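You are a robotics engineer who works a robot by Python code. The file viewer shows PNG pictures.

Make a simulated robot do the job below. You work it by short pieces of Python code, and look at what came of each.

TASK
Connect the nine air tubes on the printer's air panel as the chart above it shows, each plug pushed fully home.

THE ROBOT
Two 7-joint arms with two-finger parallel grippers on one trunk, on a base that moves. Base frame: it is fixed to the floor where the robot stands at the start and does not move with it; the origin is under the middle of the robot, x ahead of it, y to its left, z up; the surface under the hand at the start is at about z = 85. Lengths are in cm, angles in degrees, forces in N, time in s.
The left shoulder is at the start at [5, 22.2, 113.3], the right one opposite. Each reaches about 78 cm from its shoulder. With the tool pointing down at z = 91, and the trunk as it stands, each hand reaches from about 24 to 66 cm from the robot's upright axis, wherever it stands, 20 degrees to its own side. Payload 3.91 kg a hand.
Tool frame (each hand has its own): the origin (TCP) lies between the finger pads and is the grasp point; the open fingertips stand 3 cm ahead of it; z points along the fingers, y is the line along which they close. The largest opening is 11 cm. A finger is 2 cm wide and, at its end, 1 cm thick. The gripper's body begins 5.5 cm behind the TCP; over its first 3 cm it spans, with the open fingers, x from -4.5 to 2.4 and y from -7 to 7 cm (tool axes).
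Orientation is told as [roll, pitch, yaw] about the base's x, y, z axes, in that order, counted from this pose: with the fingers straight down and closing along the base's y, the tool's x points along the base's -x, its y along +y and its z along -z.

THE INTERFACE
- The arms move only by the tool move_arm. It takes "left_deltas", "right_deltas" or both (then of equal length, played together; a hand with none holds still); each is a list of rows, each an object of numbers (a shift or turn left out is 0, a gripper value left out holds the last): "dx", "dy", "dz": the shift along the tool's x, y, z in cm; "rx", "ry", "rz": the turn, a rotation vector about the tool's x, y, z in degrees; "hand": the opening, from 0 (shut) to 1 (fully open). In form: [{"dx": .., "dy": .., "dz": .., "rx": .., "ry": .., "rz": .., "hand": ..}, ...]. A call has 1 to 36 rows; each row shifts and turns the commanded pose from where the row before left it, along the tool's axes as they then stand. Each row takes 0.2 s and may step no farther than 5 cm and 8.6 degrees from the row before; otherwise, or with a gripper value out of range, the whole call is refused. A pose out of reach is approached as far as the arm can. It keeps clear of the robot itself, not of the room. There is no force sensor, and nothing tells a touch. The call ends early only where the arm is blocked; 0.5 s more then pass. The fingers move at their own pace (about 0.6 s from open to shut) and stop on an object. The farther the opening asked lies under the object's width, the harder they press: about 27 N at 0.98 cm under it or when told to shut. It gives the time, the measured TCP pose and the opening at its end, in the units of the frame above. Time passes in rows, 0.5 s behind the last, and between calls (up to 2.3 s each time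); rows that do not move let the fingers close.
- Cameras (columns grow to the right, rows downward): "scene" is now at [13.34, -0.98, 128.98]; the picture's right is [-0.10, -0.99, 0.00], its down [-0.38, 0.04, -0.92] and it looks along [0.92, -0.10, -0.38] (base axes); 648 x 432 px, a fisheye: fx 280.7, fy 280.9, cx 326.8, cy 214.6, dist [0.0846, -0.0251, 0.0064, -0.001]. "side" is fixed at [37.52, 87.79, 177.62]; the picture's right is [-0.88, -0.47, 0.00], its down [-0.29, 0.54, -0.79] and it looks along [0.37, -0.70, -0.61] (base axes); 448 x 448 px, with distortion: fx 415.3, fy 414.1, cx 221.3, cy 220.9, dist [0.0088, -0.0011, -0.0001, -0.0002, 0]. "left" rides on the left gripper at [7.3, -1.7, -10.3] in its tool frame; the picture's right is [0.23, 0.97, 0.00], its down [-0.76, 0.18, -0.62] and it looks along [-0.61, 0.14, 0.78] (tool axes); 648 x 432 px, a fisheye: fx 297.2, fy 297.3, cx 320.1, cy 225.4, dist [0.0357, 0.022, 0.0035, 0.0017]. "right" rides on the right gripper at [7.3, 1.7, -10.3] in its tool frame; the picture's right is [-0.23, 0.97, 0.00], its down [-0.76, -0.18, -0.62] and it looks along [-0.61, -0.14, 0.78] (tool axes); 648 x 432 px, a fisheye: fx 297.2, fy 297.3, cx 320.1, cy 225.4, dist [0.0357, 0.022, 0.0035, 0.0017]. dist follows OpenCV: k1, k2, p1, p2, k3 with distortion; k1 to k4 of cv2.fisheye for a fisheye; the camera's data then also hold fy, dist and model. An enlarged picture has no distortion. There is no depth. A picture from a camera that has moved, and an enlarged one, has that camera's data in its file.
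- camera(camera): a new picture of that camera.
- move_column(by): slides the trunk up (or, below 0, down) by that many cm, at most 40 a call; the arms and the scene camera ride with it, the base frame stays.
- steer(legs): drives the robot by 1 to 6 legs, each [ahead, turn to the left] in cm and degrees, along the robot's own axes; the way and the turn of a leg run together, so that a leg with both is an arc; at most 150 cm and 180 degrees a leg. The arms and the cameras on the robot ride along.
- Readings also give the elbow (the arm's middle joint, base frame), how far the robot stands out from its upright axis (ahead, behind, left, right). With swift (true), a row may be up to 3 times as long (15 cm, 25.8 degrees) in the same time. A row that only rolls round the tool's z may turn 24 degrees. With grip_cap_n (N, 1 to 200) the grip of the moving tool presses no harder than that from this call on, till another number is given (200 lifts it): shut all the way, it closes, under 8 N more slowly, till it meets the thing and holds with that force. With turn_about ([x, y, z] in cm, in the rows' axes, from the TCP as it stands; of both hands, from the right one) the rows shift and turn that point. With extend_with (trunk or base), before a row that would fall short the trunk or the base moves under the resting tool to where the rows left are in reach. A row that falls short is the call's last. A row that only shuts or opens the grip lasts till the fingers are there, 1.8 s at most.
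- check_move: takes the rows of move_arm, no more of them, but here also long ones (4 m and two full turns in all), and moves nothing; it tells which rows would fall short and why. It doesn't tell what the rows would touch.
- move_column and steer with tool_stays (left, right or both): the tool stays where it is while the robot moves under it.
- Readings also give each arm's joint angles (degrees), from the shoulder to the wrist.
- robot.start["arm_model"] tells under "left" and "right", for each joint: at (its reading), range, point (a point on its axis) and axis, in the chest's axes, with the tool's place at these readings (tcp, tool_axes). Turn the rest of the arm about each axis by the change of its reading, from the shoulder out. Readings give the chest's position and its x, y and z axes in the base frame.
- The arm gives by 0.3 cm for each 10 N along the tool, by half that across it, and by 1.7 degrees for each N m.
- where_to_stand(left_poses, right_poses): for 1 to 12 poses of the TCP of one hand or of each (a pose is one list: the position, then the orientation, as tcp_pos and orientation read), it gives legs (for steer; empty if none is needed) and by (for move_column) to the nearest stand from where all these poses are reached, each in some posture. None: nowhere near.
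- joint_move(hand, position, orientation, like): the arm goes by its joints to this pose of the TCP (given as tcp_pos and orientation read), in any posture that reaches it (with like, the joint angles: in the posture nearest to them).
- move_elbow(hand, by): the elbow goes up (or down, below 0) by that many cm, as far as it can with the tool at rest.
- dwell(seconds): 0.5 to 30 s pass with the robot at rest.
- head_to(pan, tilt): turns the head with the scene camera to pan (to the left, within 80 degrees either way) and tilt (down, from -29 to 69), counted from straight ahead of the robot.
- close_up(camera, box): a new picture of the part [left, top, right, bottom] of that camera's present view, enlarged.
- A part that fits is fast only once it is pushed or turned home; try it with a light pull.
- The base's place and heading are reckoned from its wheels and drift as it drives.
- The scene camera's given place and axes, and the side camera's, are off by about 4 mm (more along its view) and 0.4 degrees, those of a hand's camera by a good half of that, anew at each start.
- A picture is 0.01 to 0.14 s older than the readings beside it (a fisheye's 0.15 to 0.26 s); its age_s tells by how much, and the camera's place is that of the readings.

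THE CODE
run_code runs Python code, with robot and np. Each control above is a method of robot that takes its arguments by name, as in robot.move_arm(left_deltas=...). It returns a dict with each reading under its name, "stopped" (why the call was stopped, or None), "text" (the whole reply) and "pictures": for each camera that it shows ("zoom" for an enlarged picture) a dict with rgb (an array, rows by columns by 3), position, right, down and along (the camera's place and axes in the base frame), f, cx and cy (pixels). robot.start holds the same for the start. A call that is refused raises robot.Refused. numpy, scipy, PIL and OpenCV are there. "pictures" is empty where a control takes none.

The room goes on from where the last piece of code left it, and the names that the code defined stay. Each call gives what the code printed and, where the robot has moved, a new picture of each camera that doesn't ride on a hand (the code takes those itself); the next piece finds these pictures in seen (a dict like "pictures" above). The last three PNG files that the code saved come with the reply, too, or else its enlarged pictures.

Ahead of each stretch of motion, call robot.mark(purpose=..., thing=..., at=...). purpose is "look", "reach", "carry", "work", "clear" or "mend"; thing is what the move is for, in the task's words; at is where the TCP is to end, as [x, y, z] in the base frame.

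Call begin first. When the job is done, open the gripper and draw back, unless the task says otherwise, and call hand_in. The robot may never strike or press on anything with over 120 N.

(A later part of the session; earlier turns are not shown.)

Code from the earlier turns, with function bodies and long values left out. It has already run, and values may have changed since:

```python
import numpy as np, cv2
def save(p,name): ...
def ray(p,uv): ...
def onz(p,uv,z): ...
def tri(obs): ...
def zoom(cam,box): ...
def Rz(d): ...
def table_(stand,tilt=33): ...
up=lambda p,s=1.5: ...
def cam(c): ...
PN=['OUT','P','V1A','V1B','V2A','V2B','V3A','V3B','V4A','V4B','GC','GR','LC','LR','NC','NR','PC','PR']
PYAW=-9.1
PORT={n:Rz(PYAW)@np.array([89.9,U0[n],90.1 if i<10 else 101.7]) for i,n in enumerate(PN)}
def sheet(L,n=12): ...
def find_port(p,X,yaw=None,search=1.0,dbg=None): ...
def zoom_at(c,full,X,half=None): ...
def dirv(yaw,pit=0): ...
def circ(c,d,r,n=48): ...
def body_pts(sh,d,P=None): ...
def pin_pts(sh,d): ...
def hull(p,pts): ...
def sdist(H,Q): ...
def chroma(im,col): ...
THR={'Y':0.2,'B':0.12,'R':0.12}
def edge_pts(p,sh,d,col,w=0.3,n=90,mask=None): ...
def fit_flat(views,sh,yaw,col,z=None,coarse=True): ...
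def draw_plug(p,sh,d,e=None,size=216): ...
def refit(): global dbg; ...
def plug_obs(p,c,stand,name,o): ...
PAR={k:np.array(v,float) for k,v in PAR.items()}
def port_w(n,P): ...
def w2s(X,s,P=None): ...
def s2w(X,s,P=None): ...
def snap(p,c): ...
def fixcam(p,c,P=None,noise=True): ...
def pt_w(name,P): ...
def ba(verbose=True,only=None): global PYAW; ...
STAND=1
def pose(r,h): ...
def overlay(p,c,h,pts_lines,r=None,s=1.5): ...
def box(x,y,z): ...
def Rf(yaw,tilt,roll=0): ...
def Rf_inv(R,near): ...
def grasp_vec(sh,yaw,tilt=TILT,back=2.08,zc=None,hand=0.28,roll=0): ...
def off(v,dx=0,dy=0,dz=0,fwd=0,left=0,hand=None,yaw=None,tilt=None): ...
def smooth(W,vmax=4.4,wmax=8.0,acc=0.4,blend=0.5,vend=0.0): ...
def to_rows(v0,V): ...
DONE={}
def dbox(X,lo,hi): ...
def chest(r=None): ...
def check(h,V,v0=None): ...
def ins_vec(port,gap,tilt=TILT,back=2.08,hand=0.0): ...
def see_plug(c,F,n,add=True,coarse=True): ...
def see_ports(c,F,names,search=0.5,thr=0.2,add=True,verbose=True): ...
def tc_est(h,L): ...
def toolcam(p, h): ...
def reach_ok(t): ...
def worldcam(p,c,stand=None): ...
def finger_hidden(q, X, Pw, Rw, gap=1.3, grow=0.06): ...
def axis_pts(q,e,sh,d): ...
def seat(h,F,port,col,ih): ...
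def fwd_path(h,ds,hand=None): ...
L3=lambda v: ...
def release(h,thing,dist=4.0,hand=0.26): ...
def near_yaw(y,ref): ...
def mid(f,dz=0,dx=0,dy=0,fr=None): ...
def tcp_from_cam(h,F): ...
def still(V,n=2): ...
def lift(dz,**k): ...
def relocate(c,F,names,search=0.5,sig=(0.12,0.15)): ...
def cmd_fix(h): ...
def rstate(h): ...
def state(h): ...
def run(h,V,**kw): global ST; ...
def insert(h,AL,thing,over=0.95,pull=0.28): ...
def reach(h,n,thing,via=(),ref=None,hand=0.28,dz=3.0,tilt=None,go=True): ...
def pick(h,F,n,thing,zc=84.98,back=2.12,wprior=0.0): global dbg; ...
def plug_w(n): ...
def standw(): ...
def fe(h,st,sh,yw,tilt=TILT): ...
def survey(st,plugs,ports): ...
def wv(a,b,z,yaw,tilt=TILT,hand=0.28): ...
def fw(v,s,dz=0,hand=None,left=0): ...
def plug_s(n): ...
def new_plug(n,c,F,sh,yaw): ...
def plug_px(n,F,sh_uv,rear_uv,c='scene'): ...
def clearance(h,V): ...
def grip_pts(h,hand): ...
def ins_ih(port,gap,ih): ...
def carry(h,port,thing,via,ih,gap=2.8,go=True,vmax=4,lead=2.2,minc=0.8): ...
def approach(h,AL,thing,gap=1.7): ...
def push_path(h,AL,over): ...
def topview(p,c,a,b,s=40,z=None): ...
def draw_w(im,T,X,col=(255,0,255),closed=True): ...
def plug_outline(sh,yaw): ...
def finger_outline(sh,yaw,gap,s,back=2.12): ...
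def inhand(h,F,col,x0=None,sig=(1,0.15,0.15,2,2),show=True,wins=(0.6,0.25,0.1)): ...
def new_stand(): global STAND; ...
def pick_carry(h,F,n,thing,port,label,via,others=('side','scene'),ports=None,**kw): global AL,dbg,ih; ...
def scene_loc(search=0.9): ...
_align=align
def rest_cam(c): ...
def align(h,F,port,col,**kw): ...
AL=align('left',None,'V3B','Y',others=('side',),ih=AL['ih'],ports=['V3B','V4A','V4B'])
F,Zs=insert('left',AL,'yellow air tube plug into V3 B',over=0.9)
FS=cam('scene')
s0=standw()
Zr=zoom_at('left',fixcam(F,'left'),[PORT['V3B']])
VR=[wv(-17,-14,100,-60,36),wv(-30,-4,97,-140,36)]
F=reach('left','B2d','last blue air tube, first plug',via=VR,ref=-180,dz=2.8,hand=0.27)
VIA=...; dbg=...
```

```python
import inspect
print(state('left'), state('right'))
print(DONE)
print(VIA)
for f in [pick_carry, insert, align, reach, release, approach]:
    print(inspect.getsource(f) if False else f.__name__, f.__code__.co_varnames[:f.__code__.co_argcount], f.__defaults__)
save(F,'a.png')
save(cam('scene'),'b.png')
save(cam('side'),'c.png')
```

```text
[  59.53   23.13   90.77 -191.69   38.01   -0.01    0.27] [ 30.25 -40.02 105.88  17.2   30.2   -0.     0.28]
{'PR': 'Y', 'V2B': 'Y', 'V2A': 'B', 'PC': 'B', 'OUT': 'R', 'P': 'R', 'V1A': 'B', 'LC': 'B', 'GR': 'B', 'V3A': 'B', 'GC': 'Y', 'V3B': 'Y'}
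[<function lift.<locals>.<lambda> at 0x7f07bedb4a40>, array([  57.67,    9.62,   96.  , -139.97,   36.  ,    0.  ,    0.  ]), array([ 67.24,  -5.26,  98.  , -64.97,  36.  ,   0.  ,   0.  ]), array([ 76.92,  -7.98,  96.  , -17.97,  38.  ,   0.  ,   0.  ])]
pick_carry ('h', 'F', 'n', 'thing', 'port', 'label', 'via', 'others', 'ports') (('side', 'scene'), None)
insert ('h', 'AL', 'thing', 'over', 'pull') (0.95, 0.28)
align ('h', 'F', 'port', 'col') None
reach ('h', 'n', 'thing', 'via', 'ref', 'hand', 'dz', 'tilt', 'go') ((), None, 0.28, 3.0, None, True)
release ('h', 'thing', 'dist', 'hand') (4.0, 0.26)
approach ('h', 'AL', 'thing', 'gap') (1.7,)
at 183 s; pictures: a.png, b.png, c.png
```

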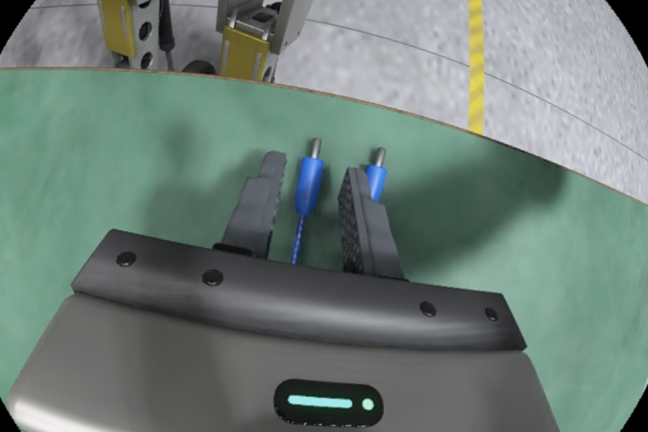

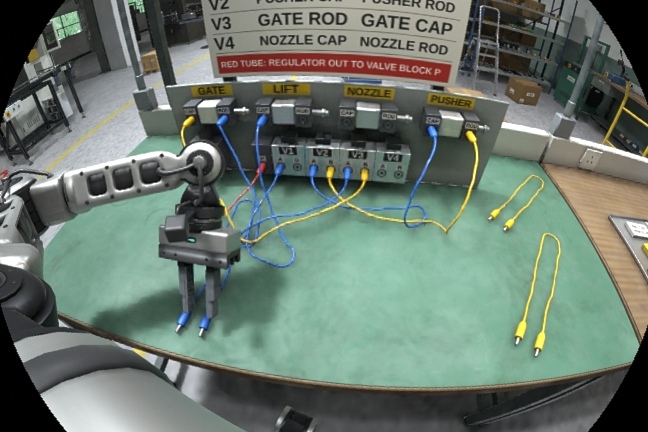

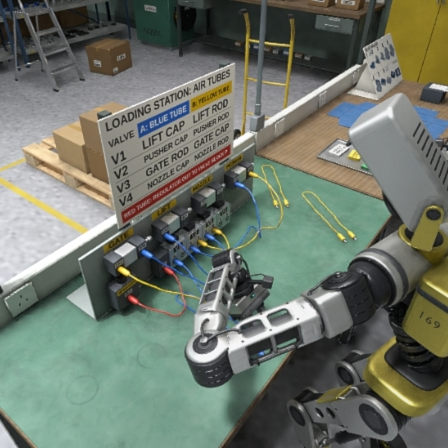

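```python
F=pick_carry('left',F,'B2d','last blue air tube, first plug','V4A','blue air tube to V4 A',VIA,others=('side',))
```

```text
left B2d [56.38 23.82 85.66] 168.46 moved [-0.07  0.07  0.  ] 0.15 n 86 res 0.0044 bias -0.0044
left t 184.1 at [  59.61   23.09   87.99 -191.5    38.3    -0.  ] err [ 0.15 -0.1   0.09  0.04  0.3  -0.  ] gap 1.29 q [53.8, 73.1, -70.7, 121.6, -73.1, 100.3, -117.3] chest [26.98, 8.31, 113.1]
in hand: ahead,left,up,yaw,pitch [ 2.32 -0.03  0.65 -0.18 -0.26] n 124 res 0.17
rows 28 min clear panel/table/plugs/other hand [-0.27  1.53  0.92 42.7 ] at [27  0 27 23]
every row is in reach
clear [ 3.53  1.53  1.38 42.7 ] [26  0 26 23]
left t 190.0 at [ 82.6   -8.59  92.24 -10.14  38.     0.08] err [-0.09  0.18 -0.06 -0.35  0.    0.08] gap 1.29 q [69.2, 20.0, -73.5, 88.4, -147.2, 90.2, 77.0] chest [26.93, 8.24, 113.34]
left V4A 0.48 [-0.02 -0.13 -0.15] | left V4B 0.5 [-0.02 -0.12 -0.14] | 
camera shift [-0.09 -0.03 -0.1   0.03 -0.03 -0.01]
in hand: ahead,left,up,yaw,pitch [ 2.31 -0.06  0.58 -0.77  0.06] n 132 res 0.28
hand camera: shoulder [-3.    0.14 -0.15] tip [-1.6   0.12 -0.15] yaw,pitch [-0.87 -0.1 ]
all cameras: shoulder [-3.03  0.15 -0.08] tip [-1.63  0.12 -0.1 ] yaw,pitch [-1.07 -0.6 ] n [139, 35]
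left V4A 0.5 [-0.02 -0.12 -0.14] | left V4B 0.5 [-0.02 -0.12 -0.14] | 
camera shift [-0.08 -0.03 -0.09  0.03 -0.02 -0.02]
in hand: ahead,left,up,yaw,pitch [ 2.31 -0.05  0.59 -0.77 -0.19] n 131 res 0.3
hand camera: shoulder [-3.01  0.15 -0.14] tip [-1.61  0.13 -0.14] yaw,pitch [-0.86 -0.35]
all cameras: shoulder [-3.03  0.15 -0.08] tip [-1.63  0.13 -0.09] yaw,pitch [-1.01 -0.58] n [139, 34]
left V4A 0.5 [-0.   -0.    0.02] | left V4B 0.49 [0.   0.01 0.01] | 
camera shift [-0.09 -0.02 -0.12  0.03 -0.02 -0.02]
in hand: ahead,left,up,yaw,pitch [ 2.31 -0.05  0.57 -0.67 -0.18] n 131 res 0.26
hand camera: shoulder [-3.02  0.15 -0.14] tip [-1.62  0.13 -0.15] yaw,pitch [-0.75 -0.34]
all cameras: shoulder [-3.04  0.16 -0.07] tip [-1.64  0.13 -0.08] yaw,pitch [-0.95 -0.57] n [139, 36]
at 194 s; pictures: scene, side, a.png, b.png
```

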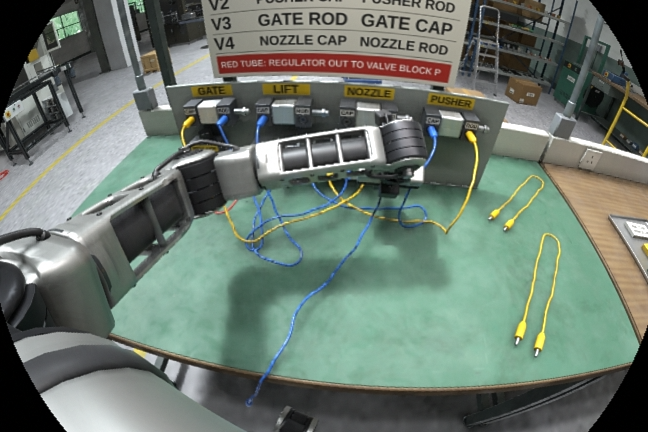

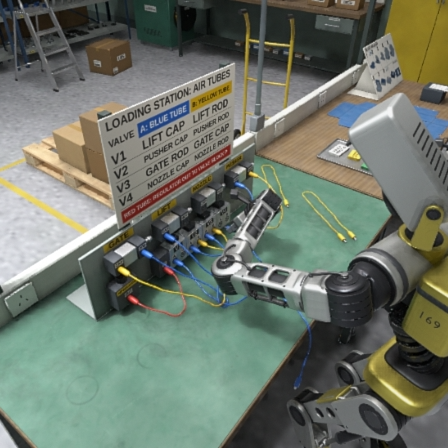

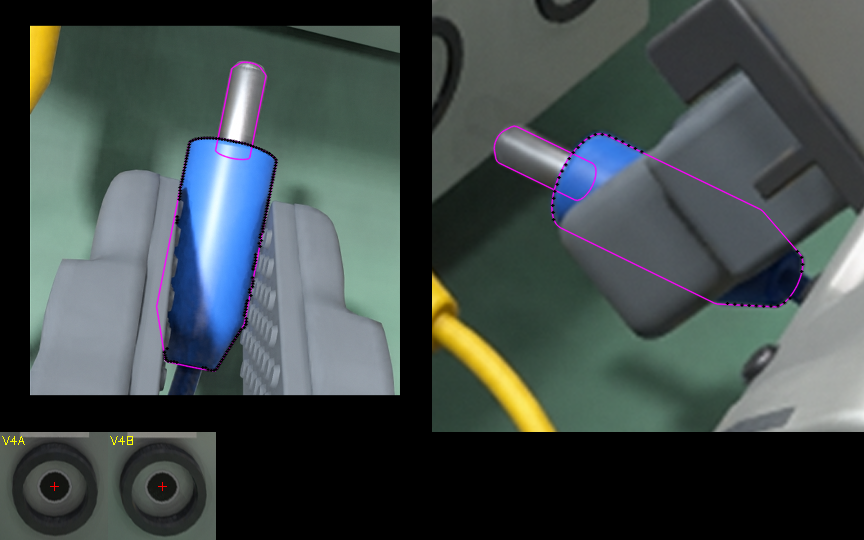

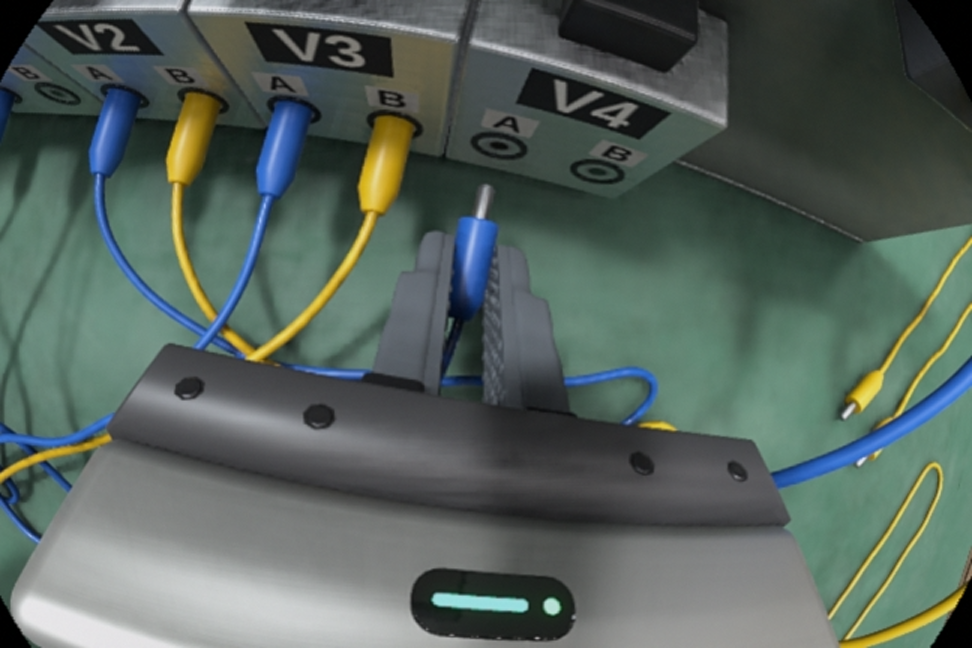

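```python
F,Zs=insert('left',AL,'blue air tube to V4 A',over=0.9); DONE['V4A']='B'; save(Zs,'a.png'); save(F,'b.png')
```

```text
left t 196.6 at [85.63 -9.37 92.27 -9.94 37.8   0.08] err [ 0.26  0.06 -0.14 -0.12 -0.22  0.04] gap 1.29 q [70.6, 18.2, -73.0, 80.3, -146.3, 85.9, 72.8] chest [26.98, 8.23, 113.34]
hand is -0.04 cm from home pose (command -0.28 )
at 197 s; pictures: scene, side, a.png, b.png
```

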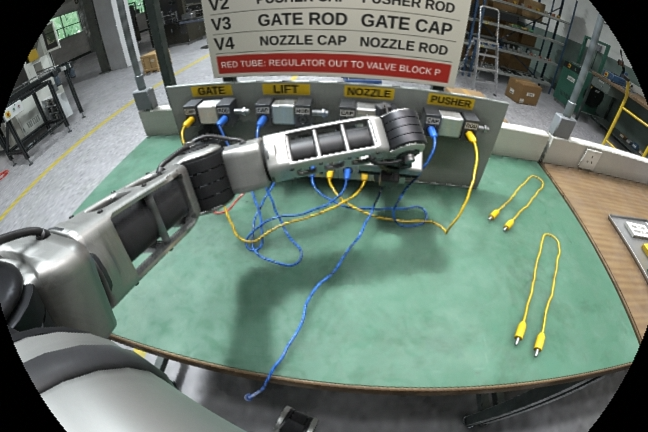

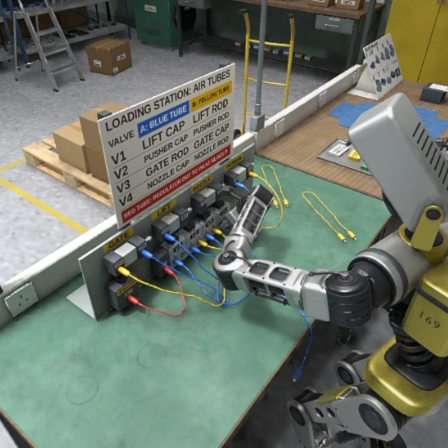

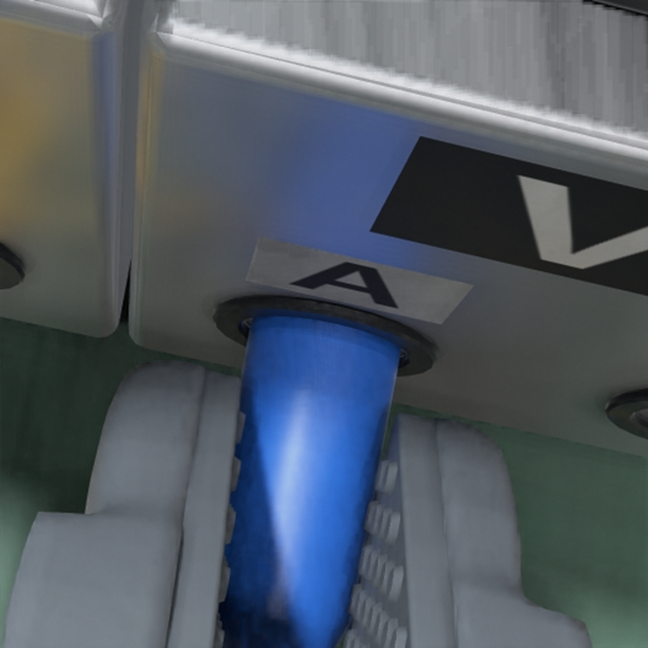

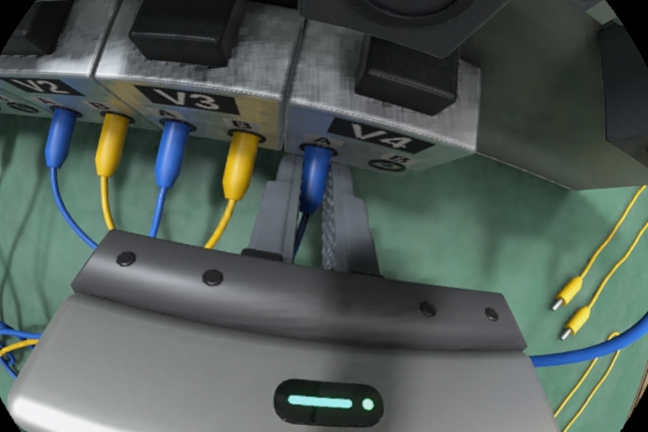

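```python
FS=cam('scene'); FD=cam('side')
Z1=zoom('scene',[215,300,365,420]); save(Z1,'a.png')
Z2=zoom('side',[260,295,360,395]); save(Z2,'b.png')
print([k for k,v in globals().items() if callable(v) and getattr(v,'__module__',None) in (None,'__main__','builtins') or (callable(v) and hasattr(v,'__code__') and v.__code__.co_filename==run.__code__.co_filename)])
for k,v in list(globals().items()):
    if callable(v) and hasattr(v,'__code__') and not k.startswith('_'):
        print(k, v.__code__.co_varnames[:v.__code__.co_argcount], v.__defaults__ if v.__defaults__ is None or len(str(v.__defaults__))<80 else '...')
```

```text
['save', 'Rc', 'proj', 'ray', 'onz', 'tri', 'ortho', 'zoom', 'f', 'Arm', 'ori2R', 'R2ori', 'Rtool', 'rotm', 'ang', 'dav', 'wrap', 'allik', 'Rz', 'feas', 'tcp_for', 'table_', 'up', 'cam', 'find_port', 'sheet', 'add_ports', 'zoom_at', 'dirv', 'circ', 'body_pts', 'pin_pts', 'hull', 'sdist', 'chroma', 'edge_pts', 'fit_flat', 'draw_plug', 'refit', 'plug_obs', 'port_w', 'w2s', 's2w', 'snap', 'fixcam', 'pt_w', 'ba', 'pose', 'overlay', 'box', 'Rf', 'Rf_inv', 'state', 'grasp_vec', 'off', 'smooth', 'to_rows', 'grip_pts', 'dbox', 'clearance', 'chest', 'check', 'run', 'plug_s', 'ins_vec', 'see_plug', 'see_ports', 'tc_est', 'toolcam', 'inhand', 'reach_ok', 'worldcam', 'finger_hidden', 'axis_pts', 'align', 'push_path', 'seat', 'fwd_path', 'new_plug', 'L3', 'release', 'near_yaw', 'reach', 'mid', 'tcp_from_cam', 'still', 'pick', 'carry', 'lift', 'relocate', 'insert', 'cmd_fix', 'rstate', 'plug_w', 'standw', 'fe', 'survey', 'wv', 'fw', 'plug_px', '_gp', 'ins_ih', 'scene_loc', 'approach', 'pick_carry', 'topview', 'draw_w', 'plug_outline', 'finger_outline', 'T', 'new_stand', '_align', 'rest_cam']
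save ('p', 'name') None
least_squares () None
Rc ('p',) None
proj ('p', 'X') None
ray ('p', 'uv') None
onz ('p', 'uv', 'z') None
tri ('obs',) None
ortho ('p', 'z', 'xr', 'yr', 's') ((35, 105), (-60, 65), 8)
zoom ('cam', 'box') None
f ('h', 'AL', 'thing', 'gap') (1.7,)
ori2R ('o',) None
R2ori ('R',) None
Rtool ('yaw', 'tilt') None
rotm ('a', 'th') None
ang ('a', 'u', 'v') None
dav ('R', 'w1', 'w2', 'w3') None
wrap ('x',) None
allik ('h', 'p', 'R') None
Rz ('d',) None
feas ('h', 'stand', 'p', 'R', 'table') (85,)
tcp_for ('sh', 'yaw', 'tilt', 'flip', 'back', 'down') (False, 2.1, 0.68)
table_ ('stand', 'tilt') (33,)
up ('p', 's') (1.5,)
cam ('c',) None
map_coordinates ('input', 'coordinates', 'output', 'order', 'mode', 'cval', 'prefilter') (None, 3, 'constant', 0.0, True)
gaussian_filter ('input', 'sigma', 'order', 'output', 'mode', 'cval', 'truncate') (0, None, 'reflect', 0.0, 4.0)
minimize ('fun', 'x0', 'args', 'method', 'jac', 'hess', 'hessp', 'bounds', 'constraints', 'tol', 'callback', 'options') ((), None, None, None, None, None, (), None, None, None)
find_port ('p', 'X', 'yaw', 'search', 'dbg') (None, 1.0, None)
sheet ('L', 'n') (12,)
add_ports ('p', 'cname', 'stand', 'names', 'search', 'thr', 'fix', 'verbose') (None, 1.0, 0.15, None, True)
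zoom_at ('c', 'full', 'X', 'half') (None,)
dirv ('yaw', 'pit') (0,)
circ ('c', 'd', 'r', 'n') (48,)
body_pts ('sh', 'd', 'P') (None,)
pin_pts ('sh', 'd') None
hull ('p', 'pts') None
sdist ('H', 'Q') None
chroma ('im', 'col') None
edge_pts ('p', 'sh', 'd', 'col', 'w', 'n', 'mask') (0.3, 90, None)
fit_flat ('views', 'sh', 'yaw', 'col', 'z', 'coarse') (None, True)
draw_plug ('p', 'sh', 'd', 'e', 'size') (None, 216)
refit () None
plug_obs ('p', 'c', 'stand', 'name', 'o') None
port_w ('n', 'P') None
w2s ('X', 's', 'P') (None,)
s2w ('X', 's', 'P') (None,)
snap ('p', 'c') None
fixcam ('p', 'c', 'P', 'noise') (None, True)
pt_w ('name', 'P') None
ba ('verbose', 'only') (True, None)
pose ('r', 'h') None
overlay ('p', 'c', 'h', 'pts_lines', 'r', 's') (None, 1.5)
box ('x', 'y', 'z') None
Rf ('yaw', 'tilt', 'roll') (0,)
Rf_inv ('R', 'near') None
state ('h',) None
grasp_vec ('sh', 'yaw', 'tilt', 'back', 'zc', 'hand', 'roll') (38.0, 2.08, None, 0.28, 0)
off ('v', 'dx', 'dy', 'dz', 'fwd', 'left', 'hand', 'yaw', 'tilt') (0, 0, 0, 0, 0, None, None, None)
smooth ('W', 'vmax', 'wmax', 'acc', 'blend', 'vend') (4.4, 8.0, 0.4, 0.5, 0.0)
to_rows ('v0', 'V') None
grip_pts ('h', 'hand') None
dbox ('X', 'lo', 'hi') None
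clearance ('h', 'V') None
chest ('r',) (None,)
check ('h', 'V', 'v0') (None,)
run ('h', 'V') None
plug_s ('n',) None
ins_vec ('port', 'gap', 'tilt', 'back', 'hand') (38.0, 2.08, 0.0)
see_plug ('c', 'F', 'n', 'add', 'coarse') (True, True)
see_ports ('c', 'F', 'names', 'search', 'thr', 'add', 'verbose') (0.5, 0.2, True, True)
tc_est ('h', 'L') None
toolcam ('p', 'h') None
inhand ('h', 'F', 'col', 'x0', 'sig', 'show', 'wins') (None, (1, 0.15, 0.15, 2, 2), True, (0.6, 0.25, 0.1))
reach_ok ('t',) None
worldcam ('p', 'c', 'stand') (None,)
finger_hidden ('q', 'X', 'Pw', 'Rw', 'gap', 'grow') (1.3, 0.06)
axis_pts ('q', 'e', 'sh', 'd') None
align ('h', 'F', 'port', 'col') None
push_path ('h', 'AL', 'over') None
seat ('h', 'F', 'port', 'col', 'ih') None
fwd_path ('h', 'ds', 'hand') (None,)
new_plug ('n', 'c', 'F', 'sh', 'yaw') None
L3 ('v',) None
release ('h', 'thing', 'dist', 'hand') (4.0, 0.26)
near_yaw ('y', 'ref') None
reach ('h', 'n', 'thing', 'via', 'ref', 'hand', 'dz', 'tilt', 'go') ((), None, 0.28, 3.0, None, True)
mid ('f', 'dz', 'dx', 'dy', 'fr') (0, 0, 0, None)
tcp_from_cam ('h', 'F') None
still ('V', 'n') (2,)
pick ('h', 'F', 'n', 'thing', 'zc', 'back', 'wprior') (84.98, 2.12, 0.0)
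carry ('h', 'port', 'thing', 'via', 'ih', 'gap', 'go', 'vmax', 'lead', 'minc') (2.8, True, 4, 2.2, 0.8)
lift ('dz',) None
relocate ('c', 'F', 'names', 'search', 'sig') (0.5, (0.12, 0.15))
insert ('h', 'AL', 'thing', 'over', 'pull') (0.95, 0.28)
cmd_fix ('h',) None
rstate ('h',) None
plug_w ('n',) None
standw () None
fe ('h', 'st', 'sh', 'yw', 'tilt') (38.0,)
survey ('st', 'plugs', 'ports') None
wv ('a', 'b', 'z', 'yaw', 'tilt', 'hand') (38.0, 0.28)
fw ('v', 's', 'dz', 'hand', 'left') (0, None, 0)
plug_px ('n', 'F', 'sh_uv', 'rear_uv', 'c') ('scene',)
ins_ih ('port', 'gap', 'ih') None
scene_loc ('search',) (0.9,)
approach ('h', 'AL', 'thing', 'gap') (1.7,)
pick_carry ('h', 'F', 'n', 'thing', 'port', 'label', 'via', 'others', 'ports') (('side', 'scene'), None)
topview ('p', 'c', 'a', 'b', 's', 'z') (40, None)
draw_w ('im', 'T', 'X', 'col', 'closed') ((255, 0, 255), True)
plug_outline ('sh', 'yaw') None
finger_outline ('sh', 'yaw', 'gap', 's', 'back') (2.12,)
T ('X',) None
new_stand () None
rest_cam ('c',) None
at 197 s; pictures: a.png, b.png
```

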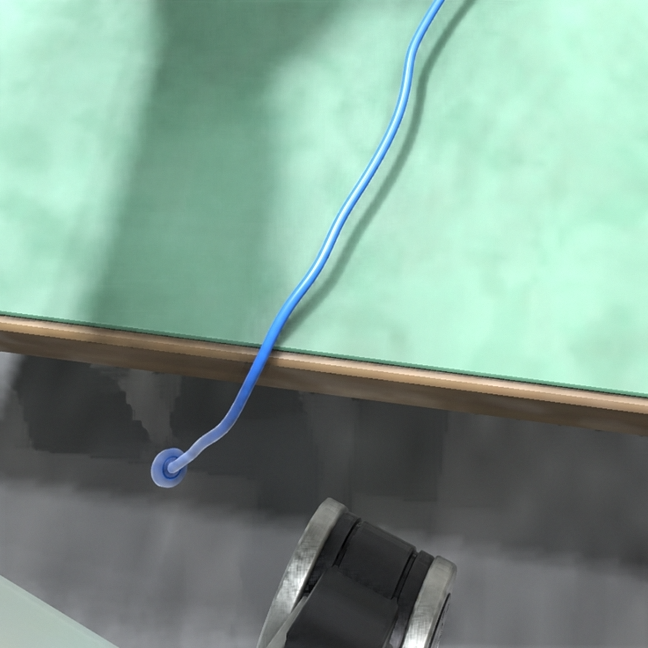

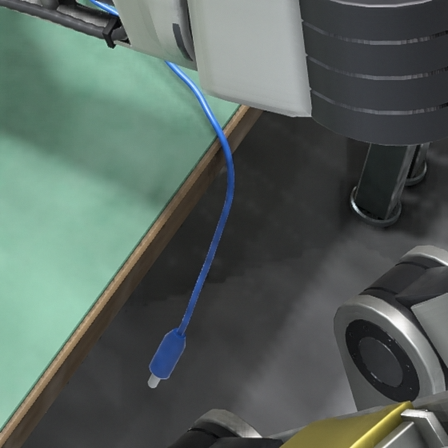

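```python
q1=fixcam(Z1,'scene'); q2=fixcam(Z2,'side')
print(q1['position'],q2['position'])
r=tri([(q1,(170,467)),(q2,(181,332))]); print(r)
X=r[0] if isinstance(r,tuple) else r
print('rear of plug', s2w(np.array(X),STAND))
def tubepts(p,rows,x0,win=14):
    im=p['rgb'].astype(float); out=[]; x=x0
    for y in rows:
        lo=max(0,int(x-win)); s=im[y,lo:int(x+win)]
        w=np.clip(s[:,2]-s[:,1]-10,0,None)
        if w.sum()<20: continue
        x=lo+(w*np.arange(len(w))).sum()/w.sum(); out.append((x,y))
    return np.array(out)
T1=tubepts(Z1,range(2,440,4),437)
T2=tubepts(Z2,range(66,325,2),174,10)
def match(q1,T1,q2,T2,idx):
    for i in idx:
        d1=ray(q1,T1[i]); d1=np.ravel(d1); best=None
        for uv in T2:
            d2=np.ravel(ray(q2,uv)); o1=np.array(q1['position']); o2=np.array(q2['position'])
            A=np.array([d1,-d2]).T; t=np.linalg.lstsq(A,o2-o1,rcond=None)[0]
            P1=o1+t[0]*d1; P2=o2+t[1]*d2; e=np.linalg.norm(P1-P2)
            if best is None or e<best[0]: best=(e,P1,uv)
        print(T1[i].round(1), 'w',s2w(best[1],STAND).round(2),'err',round(best[0],2),best[2].round(0),' onz',s2w(np.ravel(onz(q1,T1[i],85.15)),STAND).round(1))
match(q1,T1,q2,T2,range(0,len(T1),6))
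qs=fixcam(FS,'scene')
for uv in [(378,200),(364,225),(345,252),(328,280),(308,298)]:
    print(uv, s2w(np.ravel(onz(qs,uv,85.15)),STAND).round(1))
print(standw())
```

```text
[ 39.07   5.89 126.04] [ 37.33  87.92 177.51]
(array([48.53, 18.72, 72.66]), [0.023437251554692076, 0.023437251554701534])
rear of plug [-44.58  -1.62  72.66]
[438.6   2. ] w [-30.51 -11.78  89.1 ] err 8.3 [173.  66.]  onz [-28.3 -11.3  85.2]
[424.3  26. ] w [-31.34 -11.29  88.53] err 7.22 [173.  66.]  onz [-29.5 -10.9  85.2]
[413.  50.] w [-32.14 -10.93  87.97] err 6.2 [173.  66.]  onz [-30.7 -10.6  85.2]
[408.2  74. ] w [-32.84 -10.81  87.27] err 5.26 [173.  66.]  onz [-31.8 -10.5  85.2]
[403.8  98. ] w [-33.56 -10.72  86.62] err 4.33 [173.  66.]  onz [-32.9 -10.5  85.2]
[396.2 122. ] w [-34.39 -10.52  86.18] err 3.38 [173.  66.]  onz [-33.9 -10.4  85.2]
[385.3 146. ] w [-35.29 -10.23  85.94] err 2.43 [173.  66.]  onz [-35.  -10.1  85.2]
[372.1 170. ] w [-36.25  -9.87  85.87] err 1.49 [173.  66.]  onz [-36.   -9.8  85.2]
[357.1 194. ] w [-37.24  -9.48  85.94] err 0.56 [173.  66.]  onz [-37.   -9.4  85.2]
[342.4 218. ] w [-38.19  -9.11  86.01] err 0.0 [176.  70.]  onz [-37.9  -9.   85.2]
[330.7 242. ] w [-39.06  -8.85  85.96] err 0.01 [186.  80.]  onz [-38.8  -8.7  85.2]
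[318.7 266. ] w [-39.88  -8.57  85.84] err 0.03 [195.  90.]  onz [-39.7  -8.4  85.2]
[301.3 290. ] w [-40.69  -8.09  85.68] err 0.06 [204. 104.]  onz [-40.6  -8.   85.2]
[283.8 314. ] w [-41.49  -7.63  85.53] err 0.01 [210. 116.]  onz [-41.4  -7.6  85.2]
[270.5 338. ] w [-42.22  -7.3   85.26] err 0.03 [217. 128.]  onz [-42.2  -7.3  85.2]
[258.6 362. ] w [-42.89  -6.98  84.79] err 0.0 [224. 142.]  onz [-43.   -7.1  85.2]
[247. 386.] w [-43.51  -6.62  84.1 ] err 0.0 [229. 158.]  onz [-43.7  -6.8  85.2]
[234.8 410. ] w [-44.08  -6.16  83.07] err 0.02 [231. 178.]  onz [-44.4  -6.6  85.2]
[214.3 434. ] w [-44.49  -5.09  80.78] err 0.0 [224. 216.]  onz [-45.2  -6.1  85.2]
(378, 200) [ -3.5 -22.5  85.2]
(364, 225) [-11.7 -19.4  85.2]
(345, 252) [-19.1 -16.   85.2]
(328, 280) [-25.5 -13.5  85.2]
(308, 298) [-29.4 -10.7  85.2]
[-63.99 -15.68 -15.63 113.34]
at 197 s; pictures: none, as the robot has not moved
```

```python
F=release('left','blue air tube to V4 A',dist=5)
v0=state('left'); print(v0)
def tube_vec(a,b,yaw_panel,zc=85.1,hand=0.27):
    d=np.array([np.cos(np.radians(yaw_panel)),np.sin(np.radians(yaw_panel)),0])
    sh=w2s(np.array([a,b,85.7])+1.9*d,STAND)
    return grasp_vec(sh,yaw_panel+PYAW,38.0,2.12,zc,hand)
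G=tube_vec(-38.6,-9.0,-201)
print(G)
Hh=off(G,dz=2.8)
W=[v0,wv(-13,-22.5,98,-10,36,0.27),wv(-22,-20,100,-58,36,0.27),wv(-33,-11,97,-140,36,0.27),off(Hh,dz=1.5,yaw=Hh[3]+8),Hh]
V=smooth(W)
print(len(V)); print(clearance('left',V)); t=check('left',V); print(t)
```

```text
left t 198.3 at [83.03 -9.03 96.56 -9.9  37.8   0.  ] err [ 0.37 -0.07 -0.1  -0.08 -0.22 -0.04] gap 2.86 q [73.4, 19.0, -71.0, 88.0, -143.8, 94.0, 74.7] chest [26.94, 8.24, 113.34]
[82.69 -8.96 96.64 -9.82 37.98  0.05  0.26]
[  54.24    9.76   88.08 -210.97   38.      0.      0.27]
28
[[ 5.09  8.98  4.73 44.6 ]
 [ 8.12  9.6   7.   43.96]
 [10.38 10.11  8.95 44.38]
 [12.07 10.51 10.51 44.62]
 [13.56 10.86 11.92 44.96]
 [14.93 11.15 13.24 45.2 ]
 [16.24 11.32 14.48 45.04]
 [17.41 11.38 15.68 45.15]
 [18.08 11.36 16.87 45.52]
 [18.79 11.27 18.07 46.11]
 [19.53 11.13 19.26 46.4 ]
 [20.34 10.93 20.35 46.53]
 [20.94 10.7  20.67 46.85]
 [21.03 10.42 20.72 47.34]
 [21.23 10.12 20.13 47.95]
 [21.03  9.79 19.58 48.55]
 [20.58  9.44 19.11 48.52]
 [20.19  9.04 18.75 48.54]
 [19.88  8.61 18.51 48.63]
 [19.65  8.14 18.41 48.78]
 [19.52  7.61 18.47 48.66]
 [19.49  7.02 18.72 48.46]
 [19.59  6.36 19.17 47.89]
 [19.94  5.67 19.89 47.42]
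 [20.39  4.94 20.84 47.07]
 [20.98  4.12 21.99 46.79]
 [21.35  3.31 22.74 46.44]
 [21.49  2.9  22.65 46.3 ]]
rows 28 min clear panel/table/plugs/other hand [ 5.09  2.9   4.73 43.96] at [ 0 27  0  1]
every row is in reach
{'stopped': None, 'text': 'every row is in reach', 'every row is in reach': '', 'pictures': {}}
at 198 s; pictures: scene, side
```

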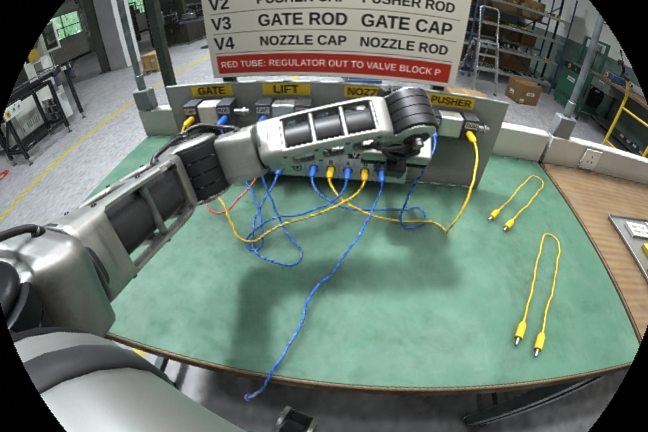

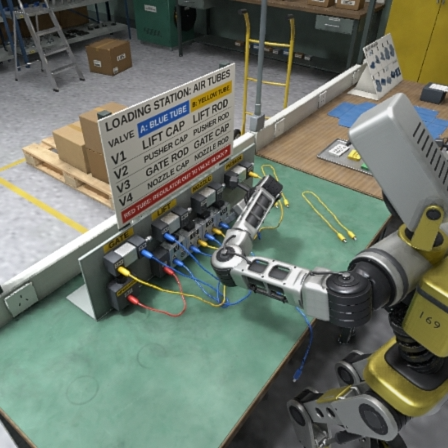

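```python
Z1=zoom('scene',[215,300,365,420]); q1=fixcam(Z1,'scene'); T1=tubepts(Z1,range(2,440,4),437)
Z2=zoom('side',[260,295,360,395]); q2=fixcam(Z2,'side'); T2=tubepts(Z2,range(66,325,2),174,10)
match(q1,T1,q2,T2,range(48,80,6))
def tv(a,b,z,yaw,tilt=38,hand=0.01):
    # TCP vector that puts the pinched spot of the tube at (a,b,z)
    g=tube_vec(a,b,yaw,hand=hand); g[2]+=z-85.9; g[4]=tilt; return g
G=tube_vec(-38.6,-9.0,-201)
Gc=off(G,hand=0.01)
UP=smooth([Gc,tv(-37.5,-9.6,90,-199),tv(-34,-13,98,-175),tv(-30,-22,107,-125),tv(-28,-26,106.5,-100)],vmax=2.6)
print(len(UP), check('left',UP,Gc)['text'])
DN=smooth([UP[-1],tv(-28,-23,101,-100),tv(-28,-16,94,-100),tv(-28,-9,88.5,-100)],vmax=2.6)
print(len(DN))
try: print(check('left',list(UP)+list(DN),Gc)['text'])
except Exception as e: print(e)
print(np.array(UP).round(1))
```

```text
[356.9 194. ] w [-37.28  -9.46  85.94] err 0.52 [172.  66.]  onz [-37.   -9.3  85.2]
[342.5 218. ] w [-38.22  -9.1   86.  ] err 0.04 [176.  70.]  onz [-37.9  -9.   85.2]
[330.8 242. ] w [-39.09  -8.84  85.96] err 0.02 [186.  80.]  onz [-38.8  -8.7  85.2]
[318.8 266. ] w [-39.92  -8.56  85.85] err 0.07 [195.  90.]  onz [-39.7  -8.4  85.2]
[301.3 290. ] w [-40.73  -8.08  85.68] err 0.02 [204. 104.]  onz [-40.6  -8.   85.2]
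[283.8 314. ] w [-41.53  -7.62  85.54] err 0.04 [210. 116.]  onz [-41.4  -7.5  85.2]
rows 17 min clear panel/table/plugs/other hand [18.3   1.04 20.75 38.92] at [ 5  0  5 16]
every row is in reach
17 every row is in reach
12
rows 29 min clear panel/table/plugs/other hand [18.3   1.04 17.58 38.92] at [ 5  0 28 16]
left hand would fall short: row 28, 29 (row 28: joint 2, 6 at its end (1 is at the shoulder); short by 1.9 cm and 0.0 degrees; no clear posture reaches the last pose from here; it does with the base 10.0 cm ahead and 0.0 to the left; it does with the tool turned by [1.0, -24.0, -18.0] degrees about the base axes; with extend_with the robot looks for a place from which the rows are in reach)
left hand would fall short: row 28, 29 (row 28: joint 2, 6 at its end (1 is at the shoulder); short by 1.9 cm and 0.0 degrees; no clear posture reaches the last pose from here; it does with the base 10.0 cm ahead and 0.0 to the left; it does with the tool turned by [1.0, -24.0, -18.0] degrees about the base axes; with extend_with the robot looks for a place from which the rows are in reach)
[[  54.5    9.6   89.  -210.5   38.     0.     0. ]
 [  54.9    9.2   90.9 -209.3   38.     0.     0. ]
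 [  55.7    8.5   93.1 -205.2   38.     0.     0. ]
 [  56.4    7.7   95.3 -199.5   38.     0.     0. ]
 [  57.2    6.7   97.4 -192.9   38.     0.     0. ]
 [  57.9    5.5   99.4 -185.4   38.     0.     0. ]
 [  58.4    4.3  101.2 -177.8   38.     0.     0. ]
 [  58.8    3.   102.7 -170.3   38.     0.     0. ]
 [  59.1    1.8  104.2 -162.7   38.     0.     0. ]
 [  59.5    0.5  105.5 -155.1   38.     0.     0. ]
 [  59.8   -0.8  106.7 -147.5   38.     0.     0. ]
 [  60.    -2.1  107.8 -140.    38.     0.     0. ]
 [  60.3   -3.4  108.6 -132.4   38.     0.     0. ]
 [  60.6   -4.6  108.9 -124.8   38.     0.     0. ]
 [  60.8   -5.8  108.8 -117.2   38.     0.     0. ]
 [  61.    -6.6  108.7 -112.1   38.     0.     0. ]
 [  61.1   -7.   108.7 -110.    38.     0.     0. ]]
at 198 s; pictures: scene, side, 852_zoom.png, 853_zoom.png
```

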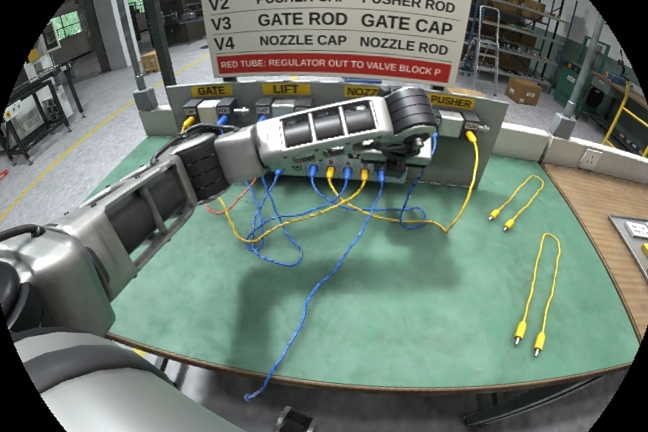

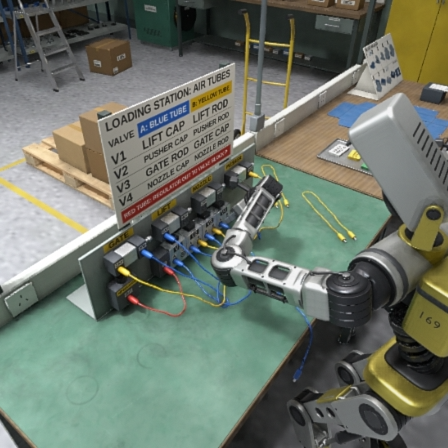

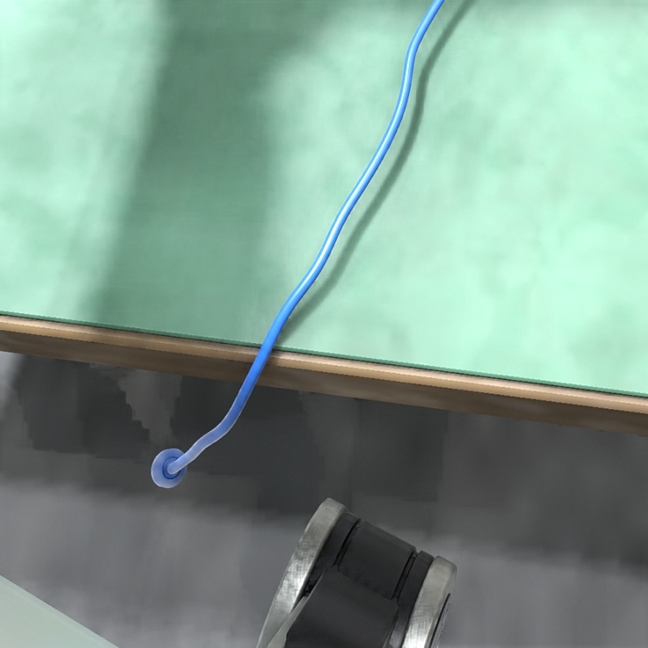

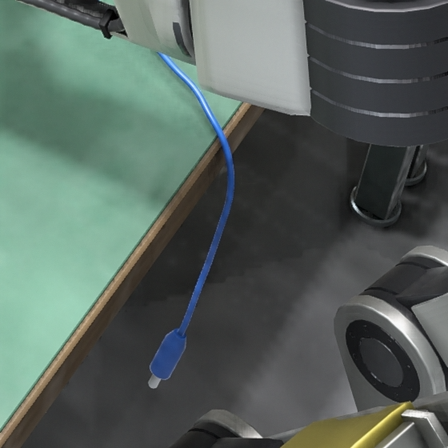

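```python
v0=state('left')
W=[v0,wv(-13,-22.5,98,-10,36,0.27),wv(-22,-20,100,-58,36,0.27),wv(-33,-11,97,-140,36,0.27),off(G,dz=4.5,yaw=G[3]+6),off(G,dz=1.8),G]
V=list(smooth(W))
V=V+[off(G,hand=0.01)]
t=check('left',V); 
if reach_ok(t):
    robot.mark(purpose='mend',thing='last blue air tube, hanging over the table edge',at=L3(G))
    run('left',still(V,1))
    F=cam('left'); save(up(F),'a.png') if False else save(F,'a.png')
    save(zoom('left',[240,110,400,270]),'b.png')
```

```text
rows 29 min clear panel/table/plugs/other hand [ 5.12  0.1   4.74 43.96] at [ 0 28  0  1]
every row is in reach
left t 205.0 at [  54.26    9.82   88.06 -211.02   38.     -0.16] err [ 0.02  0.06 -0.02 -0.05  0.   -0.16] gap 0.31 q [67.0, 39.7, -85.4, 117.4, -73.7, 100.3, -105.0] chest [26.94, 8.24, 113.39]
at 205 s; pictures: scene, side, a.png, b.png
```

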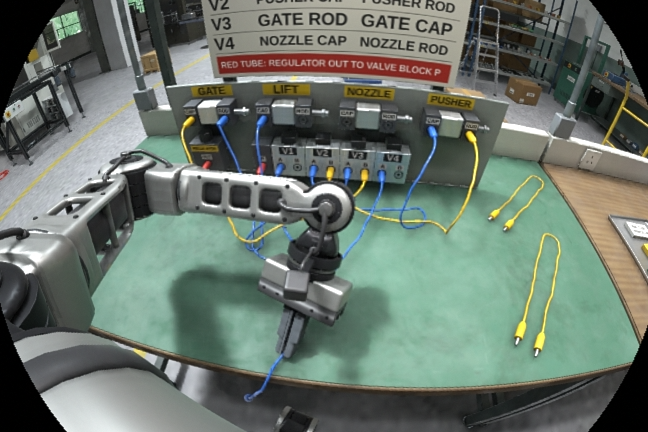

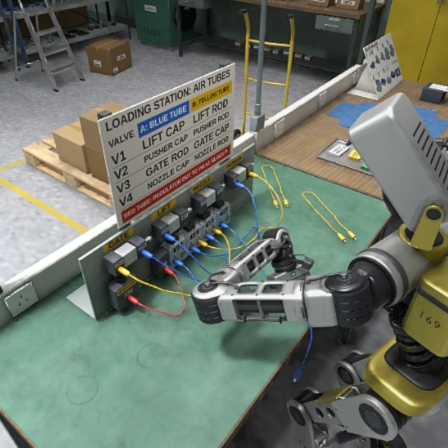

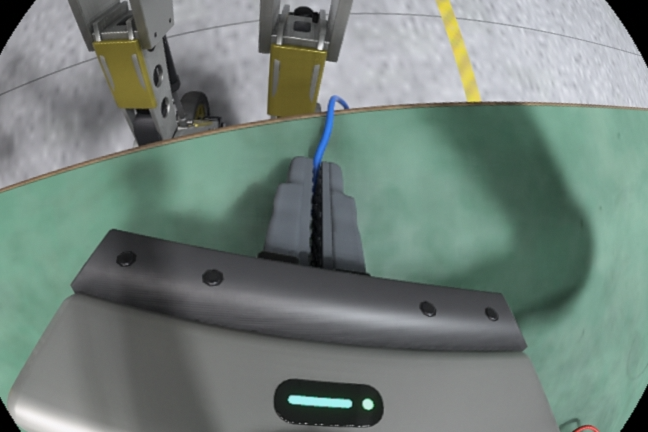

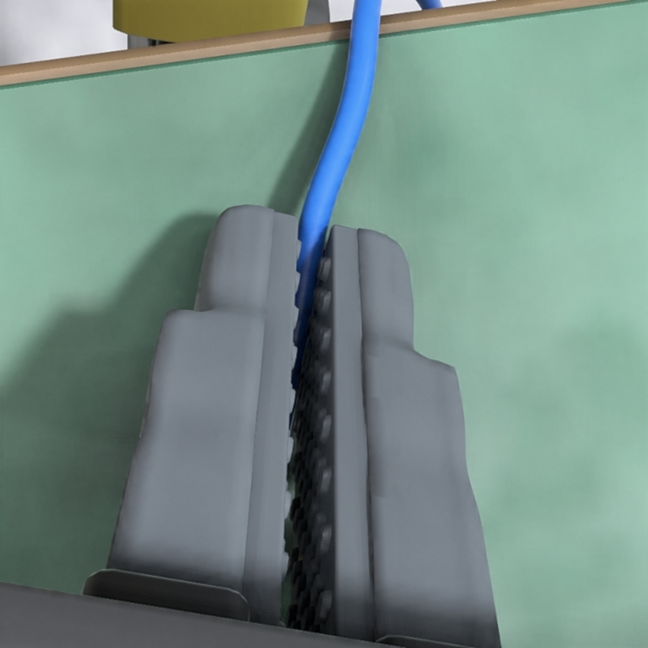

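```python
v0=off(state('left'),hand=0.01)
UP=smooth([v0,tv(-37.8,-9.5,90,-200),tv(-34.5,-12.5,98,-180),tv(-29.5,-20,107,-135),tv(-27,-25,107,-110)],vmax=2.6)
t=check('left',UP)
if reach_ok(t):
    robot.mark(purpose='mend',thing='last blue air tube, hanging over the table edge',at=L3(UP[-1]))
    run('left',still(UP,2))
    F=cam('left'); save(F,'a.png')
```

```text
rows 16 min clear panel/table/plugs/other hand [18.59  1.07 21.27 40.55] at [ 5  0  5 15]
every row is in reach
left t 208.7 at [  62.54   -6.24  109.16 -120.06   37.8    -0.08] err [ 0.1   0.01 -0.02 -0.09 -0.2  -0.08] gap 0.31 q [95.3, 39.6, -75.3, 110.4, -65.6, 70.2, -22.2] chest [27.01, 8.2, 113.36]
at 209 s; pictures: scene, side, a.png
```

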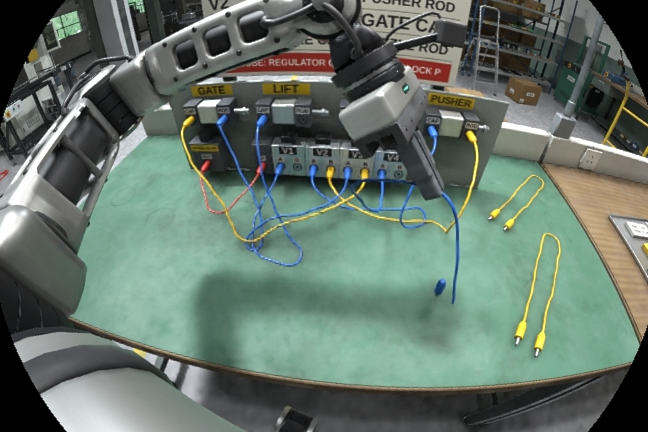

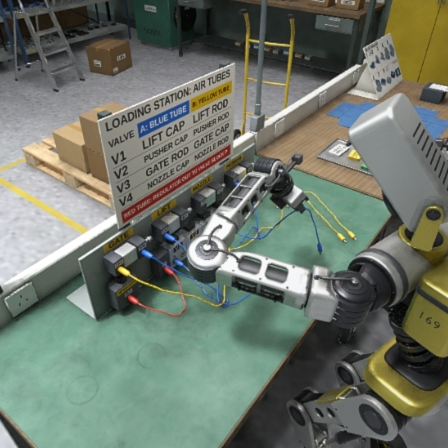

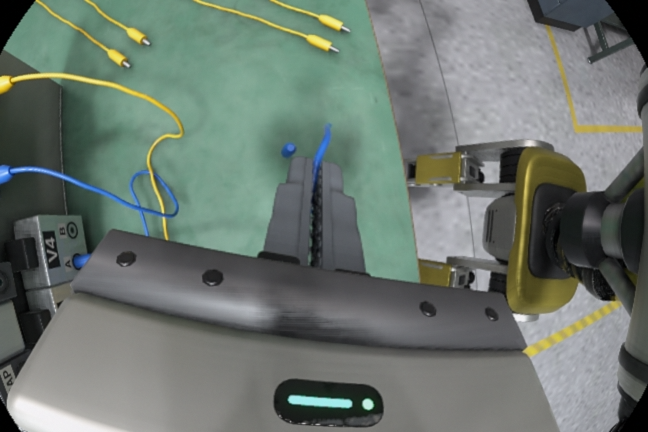

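```python
Z1=zoom('scene',[380,180,520,320]); Z2=zoom('side',[275,185,355,265]); save(Z1,'a.png'); save(Z2,'b.png'); F=cam('left'); save(F,'c.png')
```

```text
at 212 s; pictures: a.png, b.png, c.png
```

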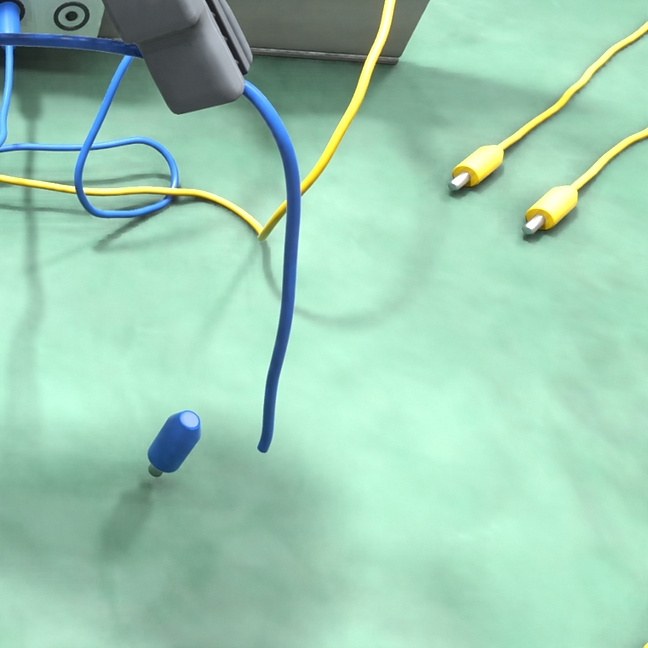

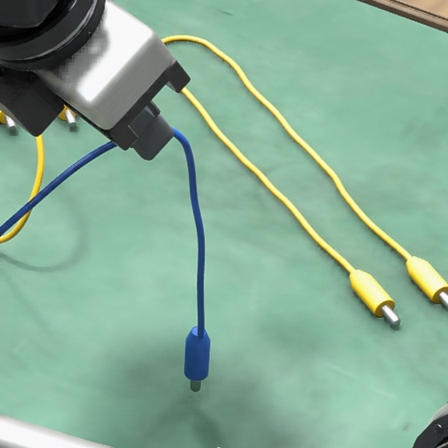

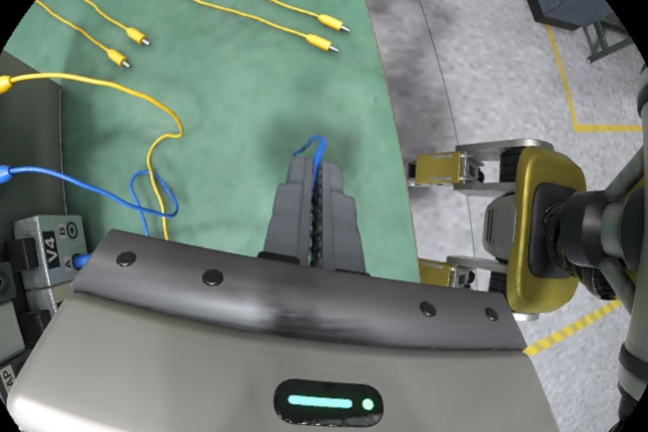

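```python
r=tri([(fixcam(Z1,'scene'),(154,473)),(fixcam(Z2,'side'),(196,389))]); print('tip',s2w(r[0],STAND).round(1),r[1])
v0=off(state('left'),hand=0.01)
DN=smooth([v0,tv(-26.3,-23.5,103,-110),tv(-24.5,-18.5,98,-110),tv(-22.5,-12.5,92.5,-110),tv(-20.5,-7,89,-110)],vmax=2.2)
t=check('left',DN)
if reach_ok(t):
    robot.mark(purpose='mend',thing='last blue air tube, laying its free plug on the table',at=L3(DN[-1]))
    run('left',still(DN,2))
    F=cam('left'); save(F,'a.png')
```

```text
tip [-30.9 -27.1  90.7] [0.3921406062039579, 0.3921406062039645]
rows 14 min clear panel/table/plugs/other hand [11.11  3.2   8.32 40.82] at [13 13 13  0]
every row is in reach
left t 217.6 at [  71.88   10.42   91.01 -120.06   37.8    -0.08] err [-0.07  0.06 -0.17 -0.09 -0.2  -0.08] gap 0.31 q [70.1, 69.0, -80.3, 107.8, -65.2, 64.6, -65.6] chest [27.06, 8.31, 113.52]
at 218 s; pictures: scene, side, a.png
```

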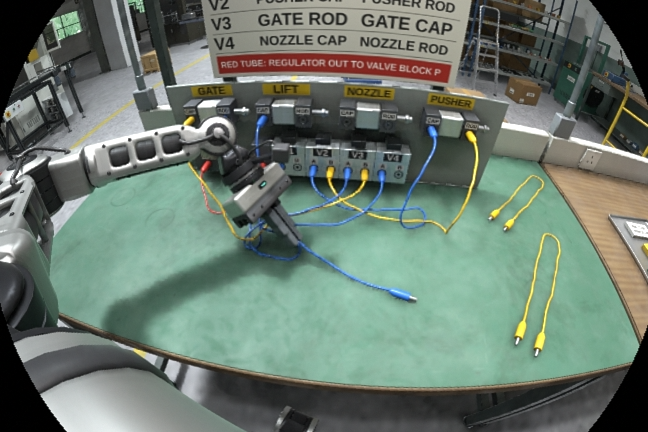

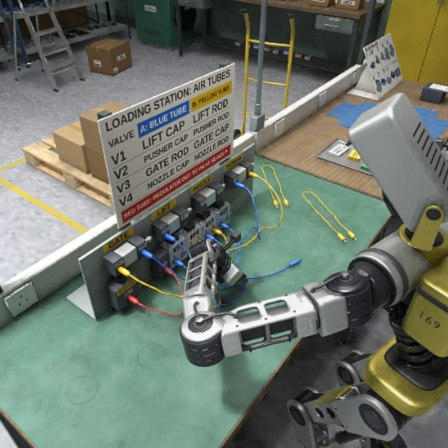

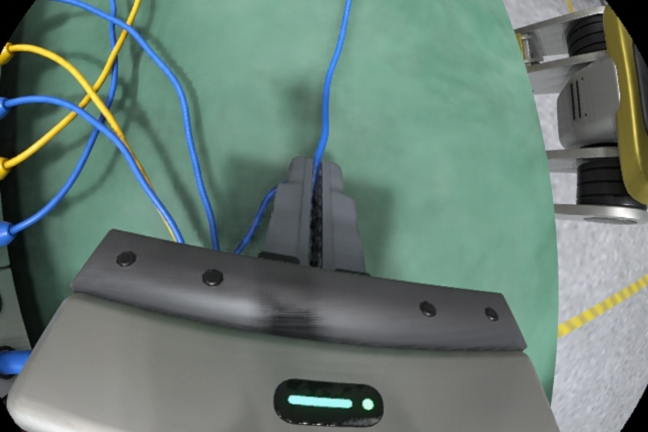

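```python
FS=cam('scene'); THR['B']=0.12
o=plug_px('B2e',FS,(410,298),(391,292)); print(o if not isinstance(o,dict) else list(o.keys()))
print(plug_w('B2e'))
save(zoom('scene',[370,260,440,330]),'a.png')
```

```text
scene B2e [60.43 -9.38 85.66] -118.14 moved [0.16 0.1  0.  ] -1.79 n 62 res 0.0078 bias 0.0057
['sh', 'yaw', 'n', 'res', 'bias', 'EP', 'p']
(array([-28.  , -27.24,  85.7 ]), np.float64(-108.16820766882358))
at 218 s; pictures: a.png
```

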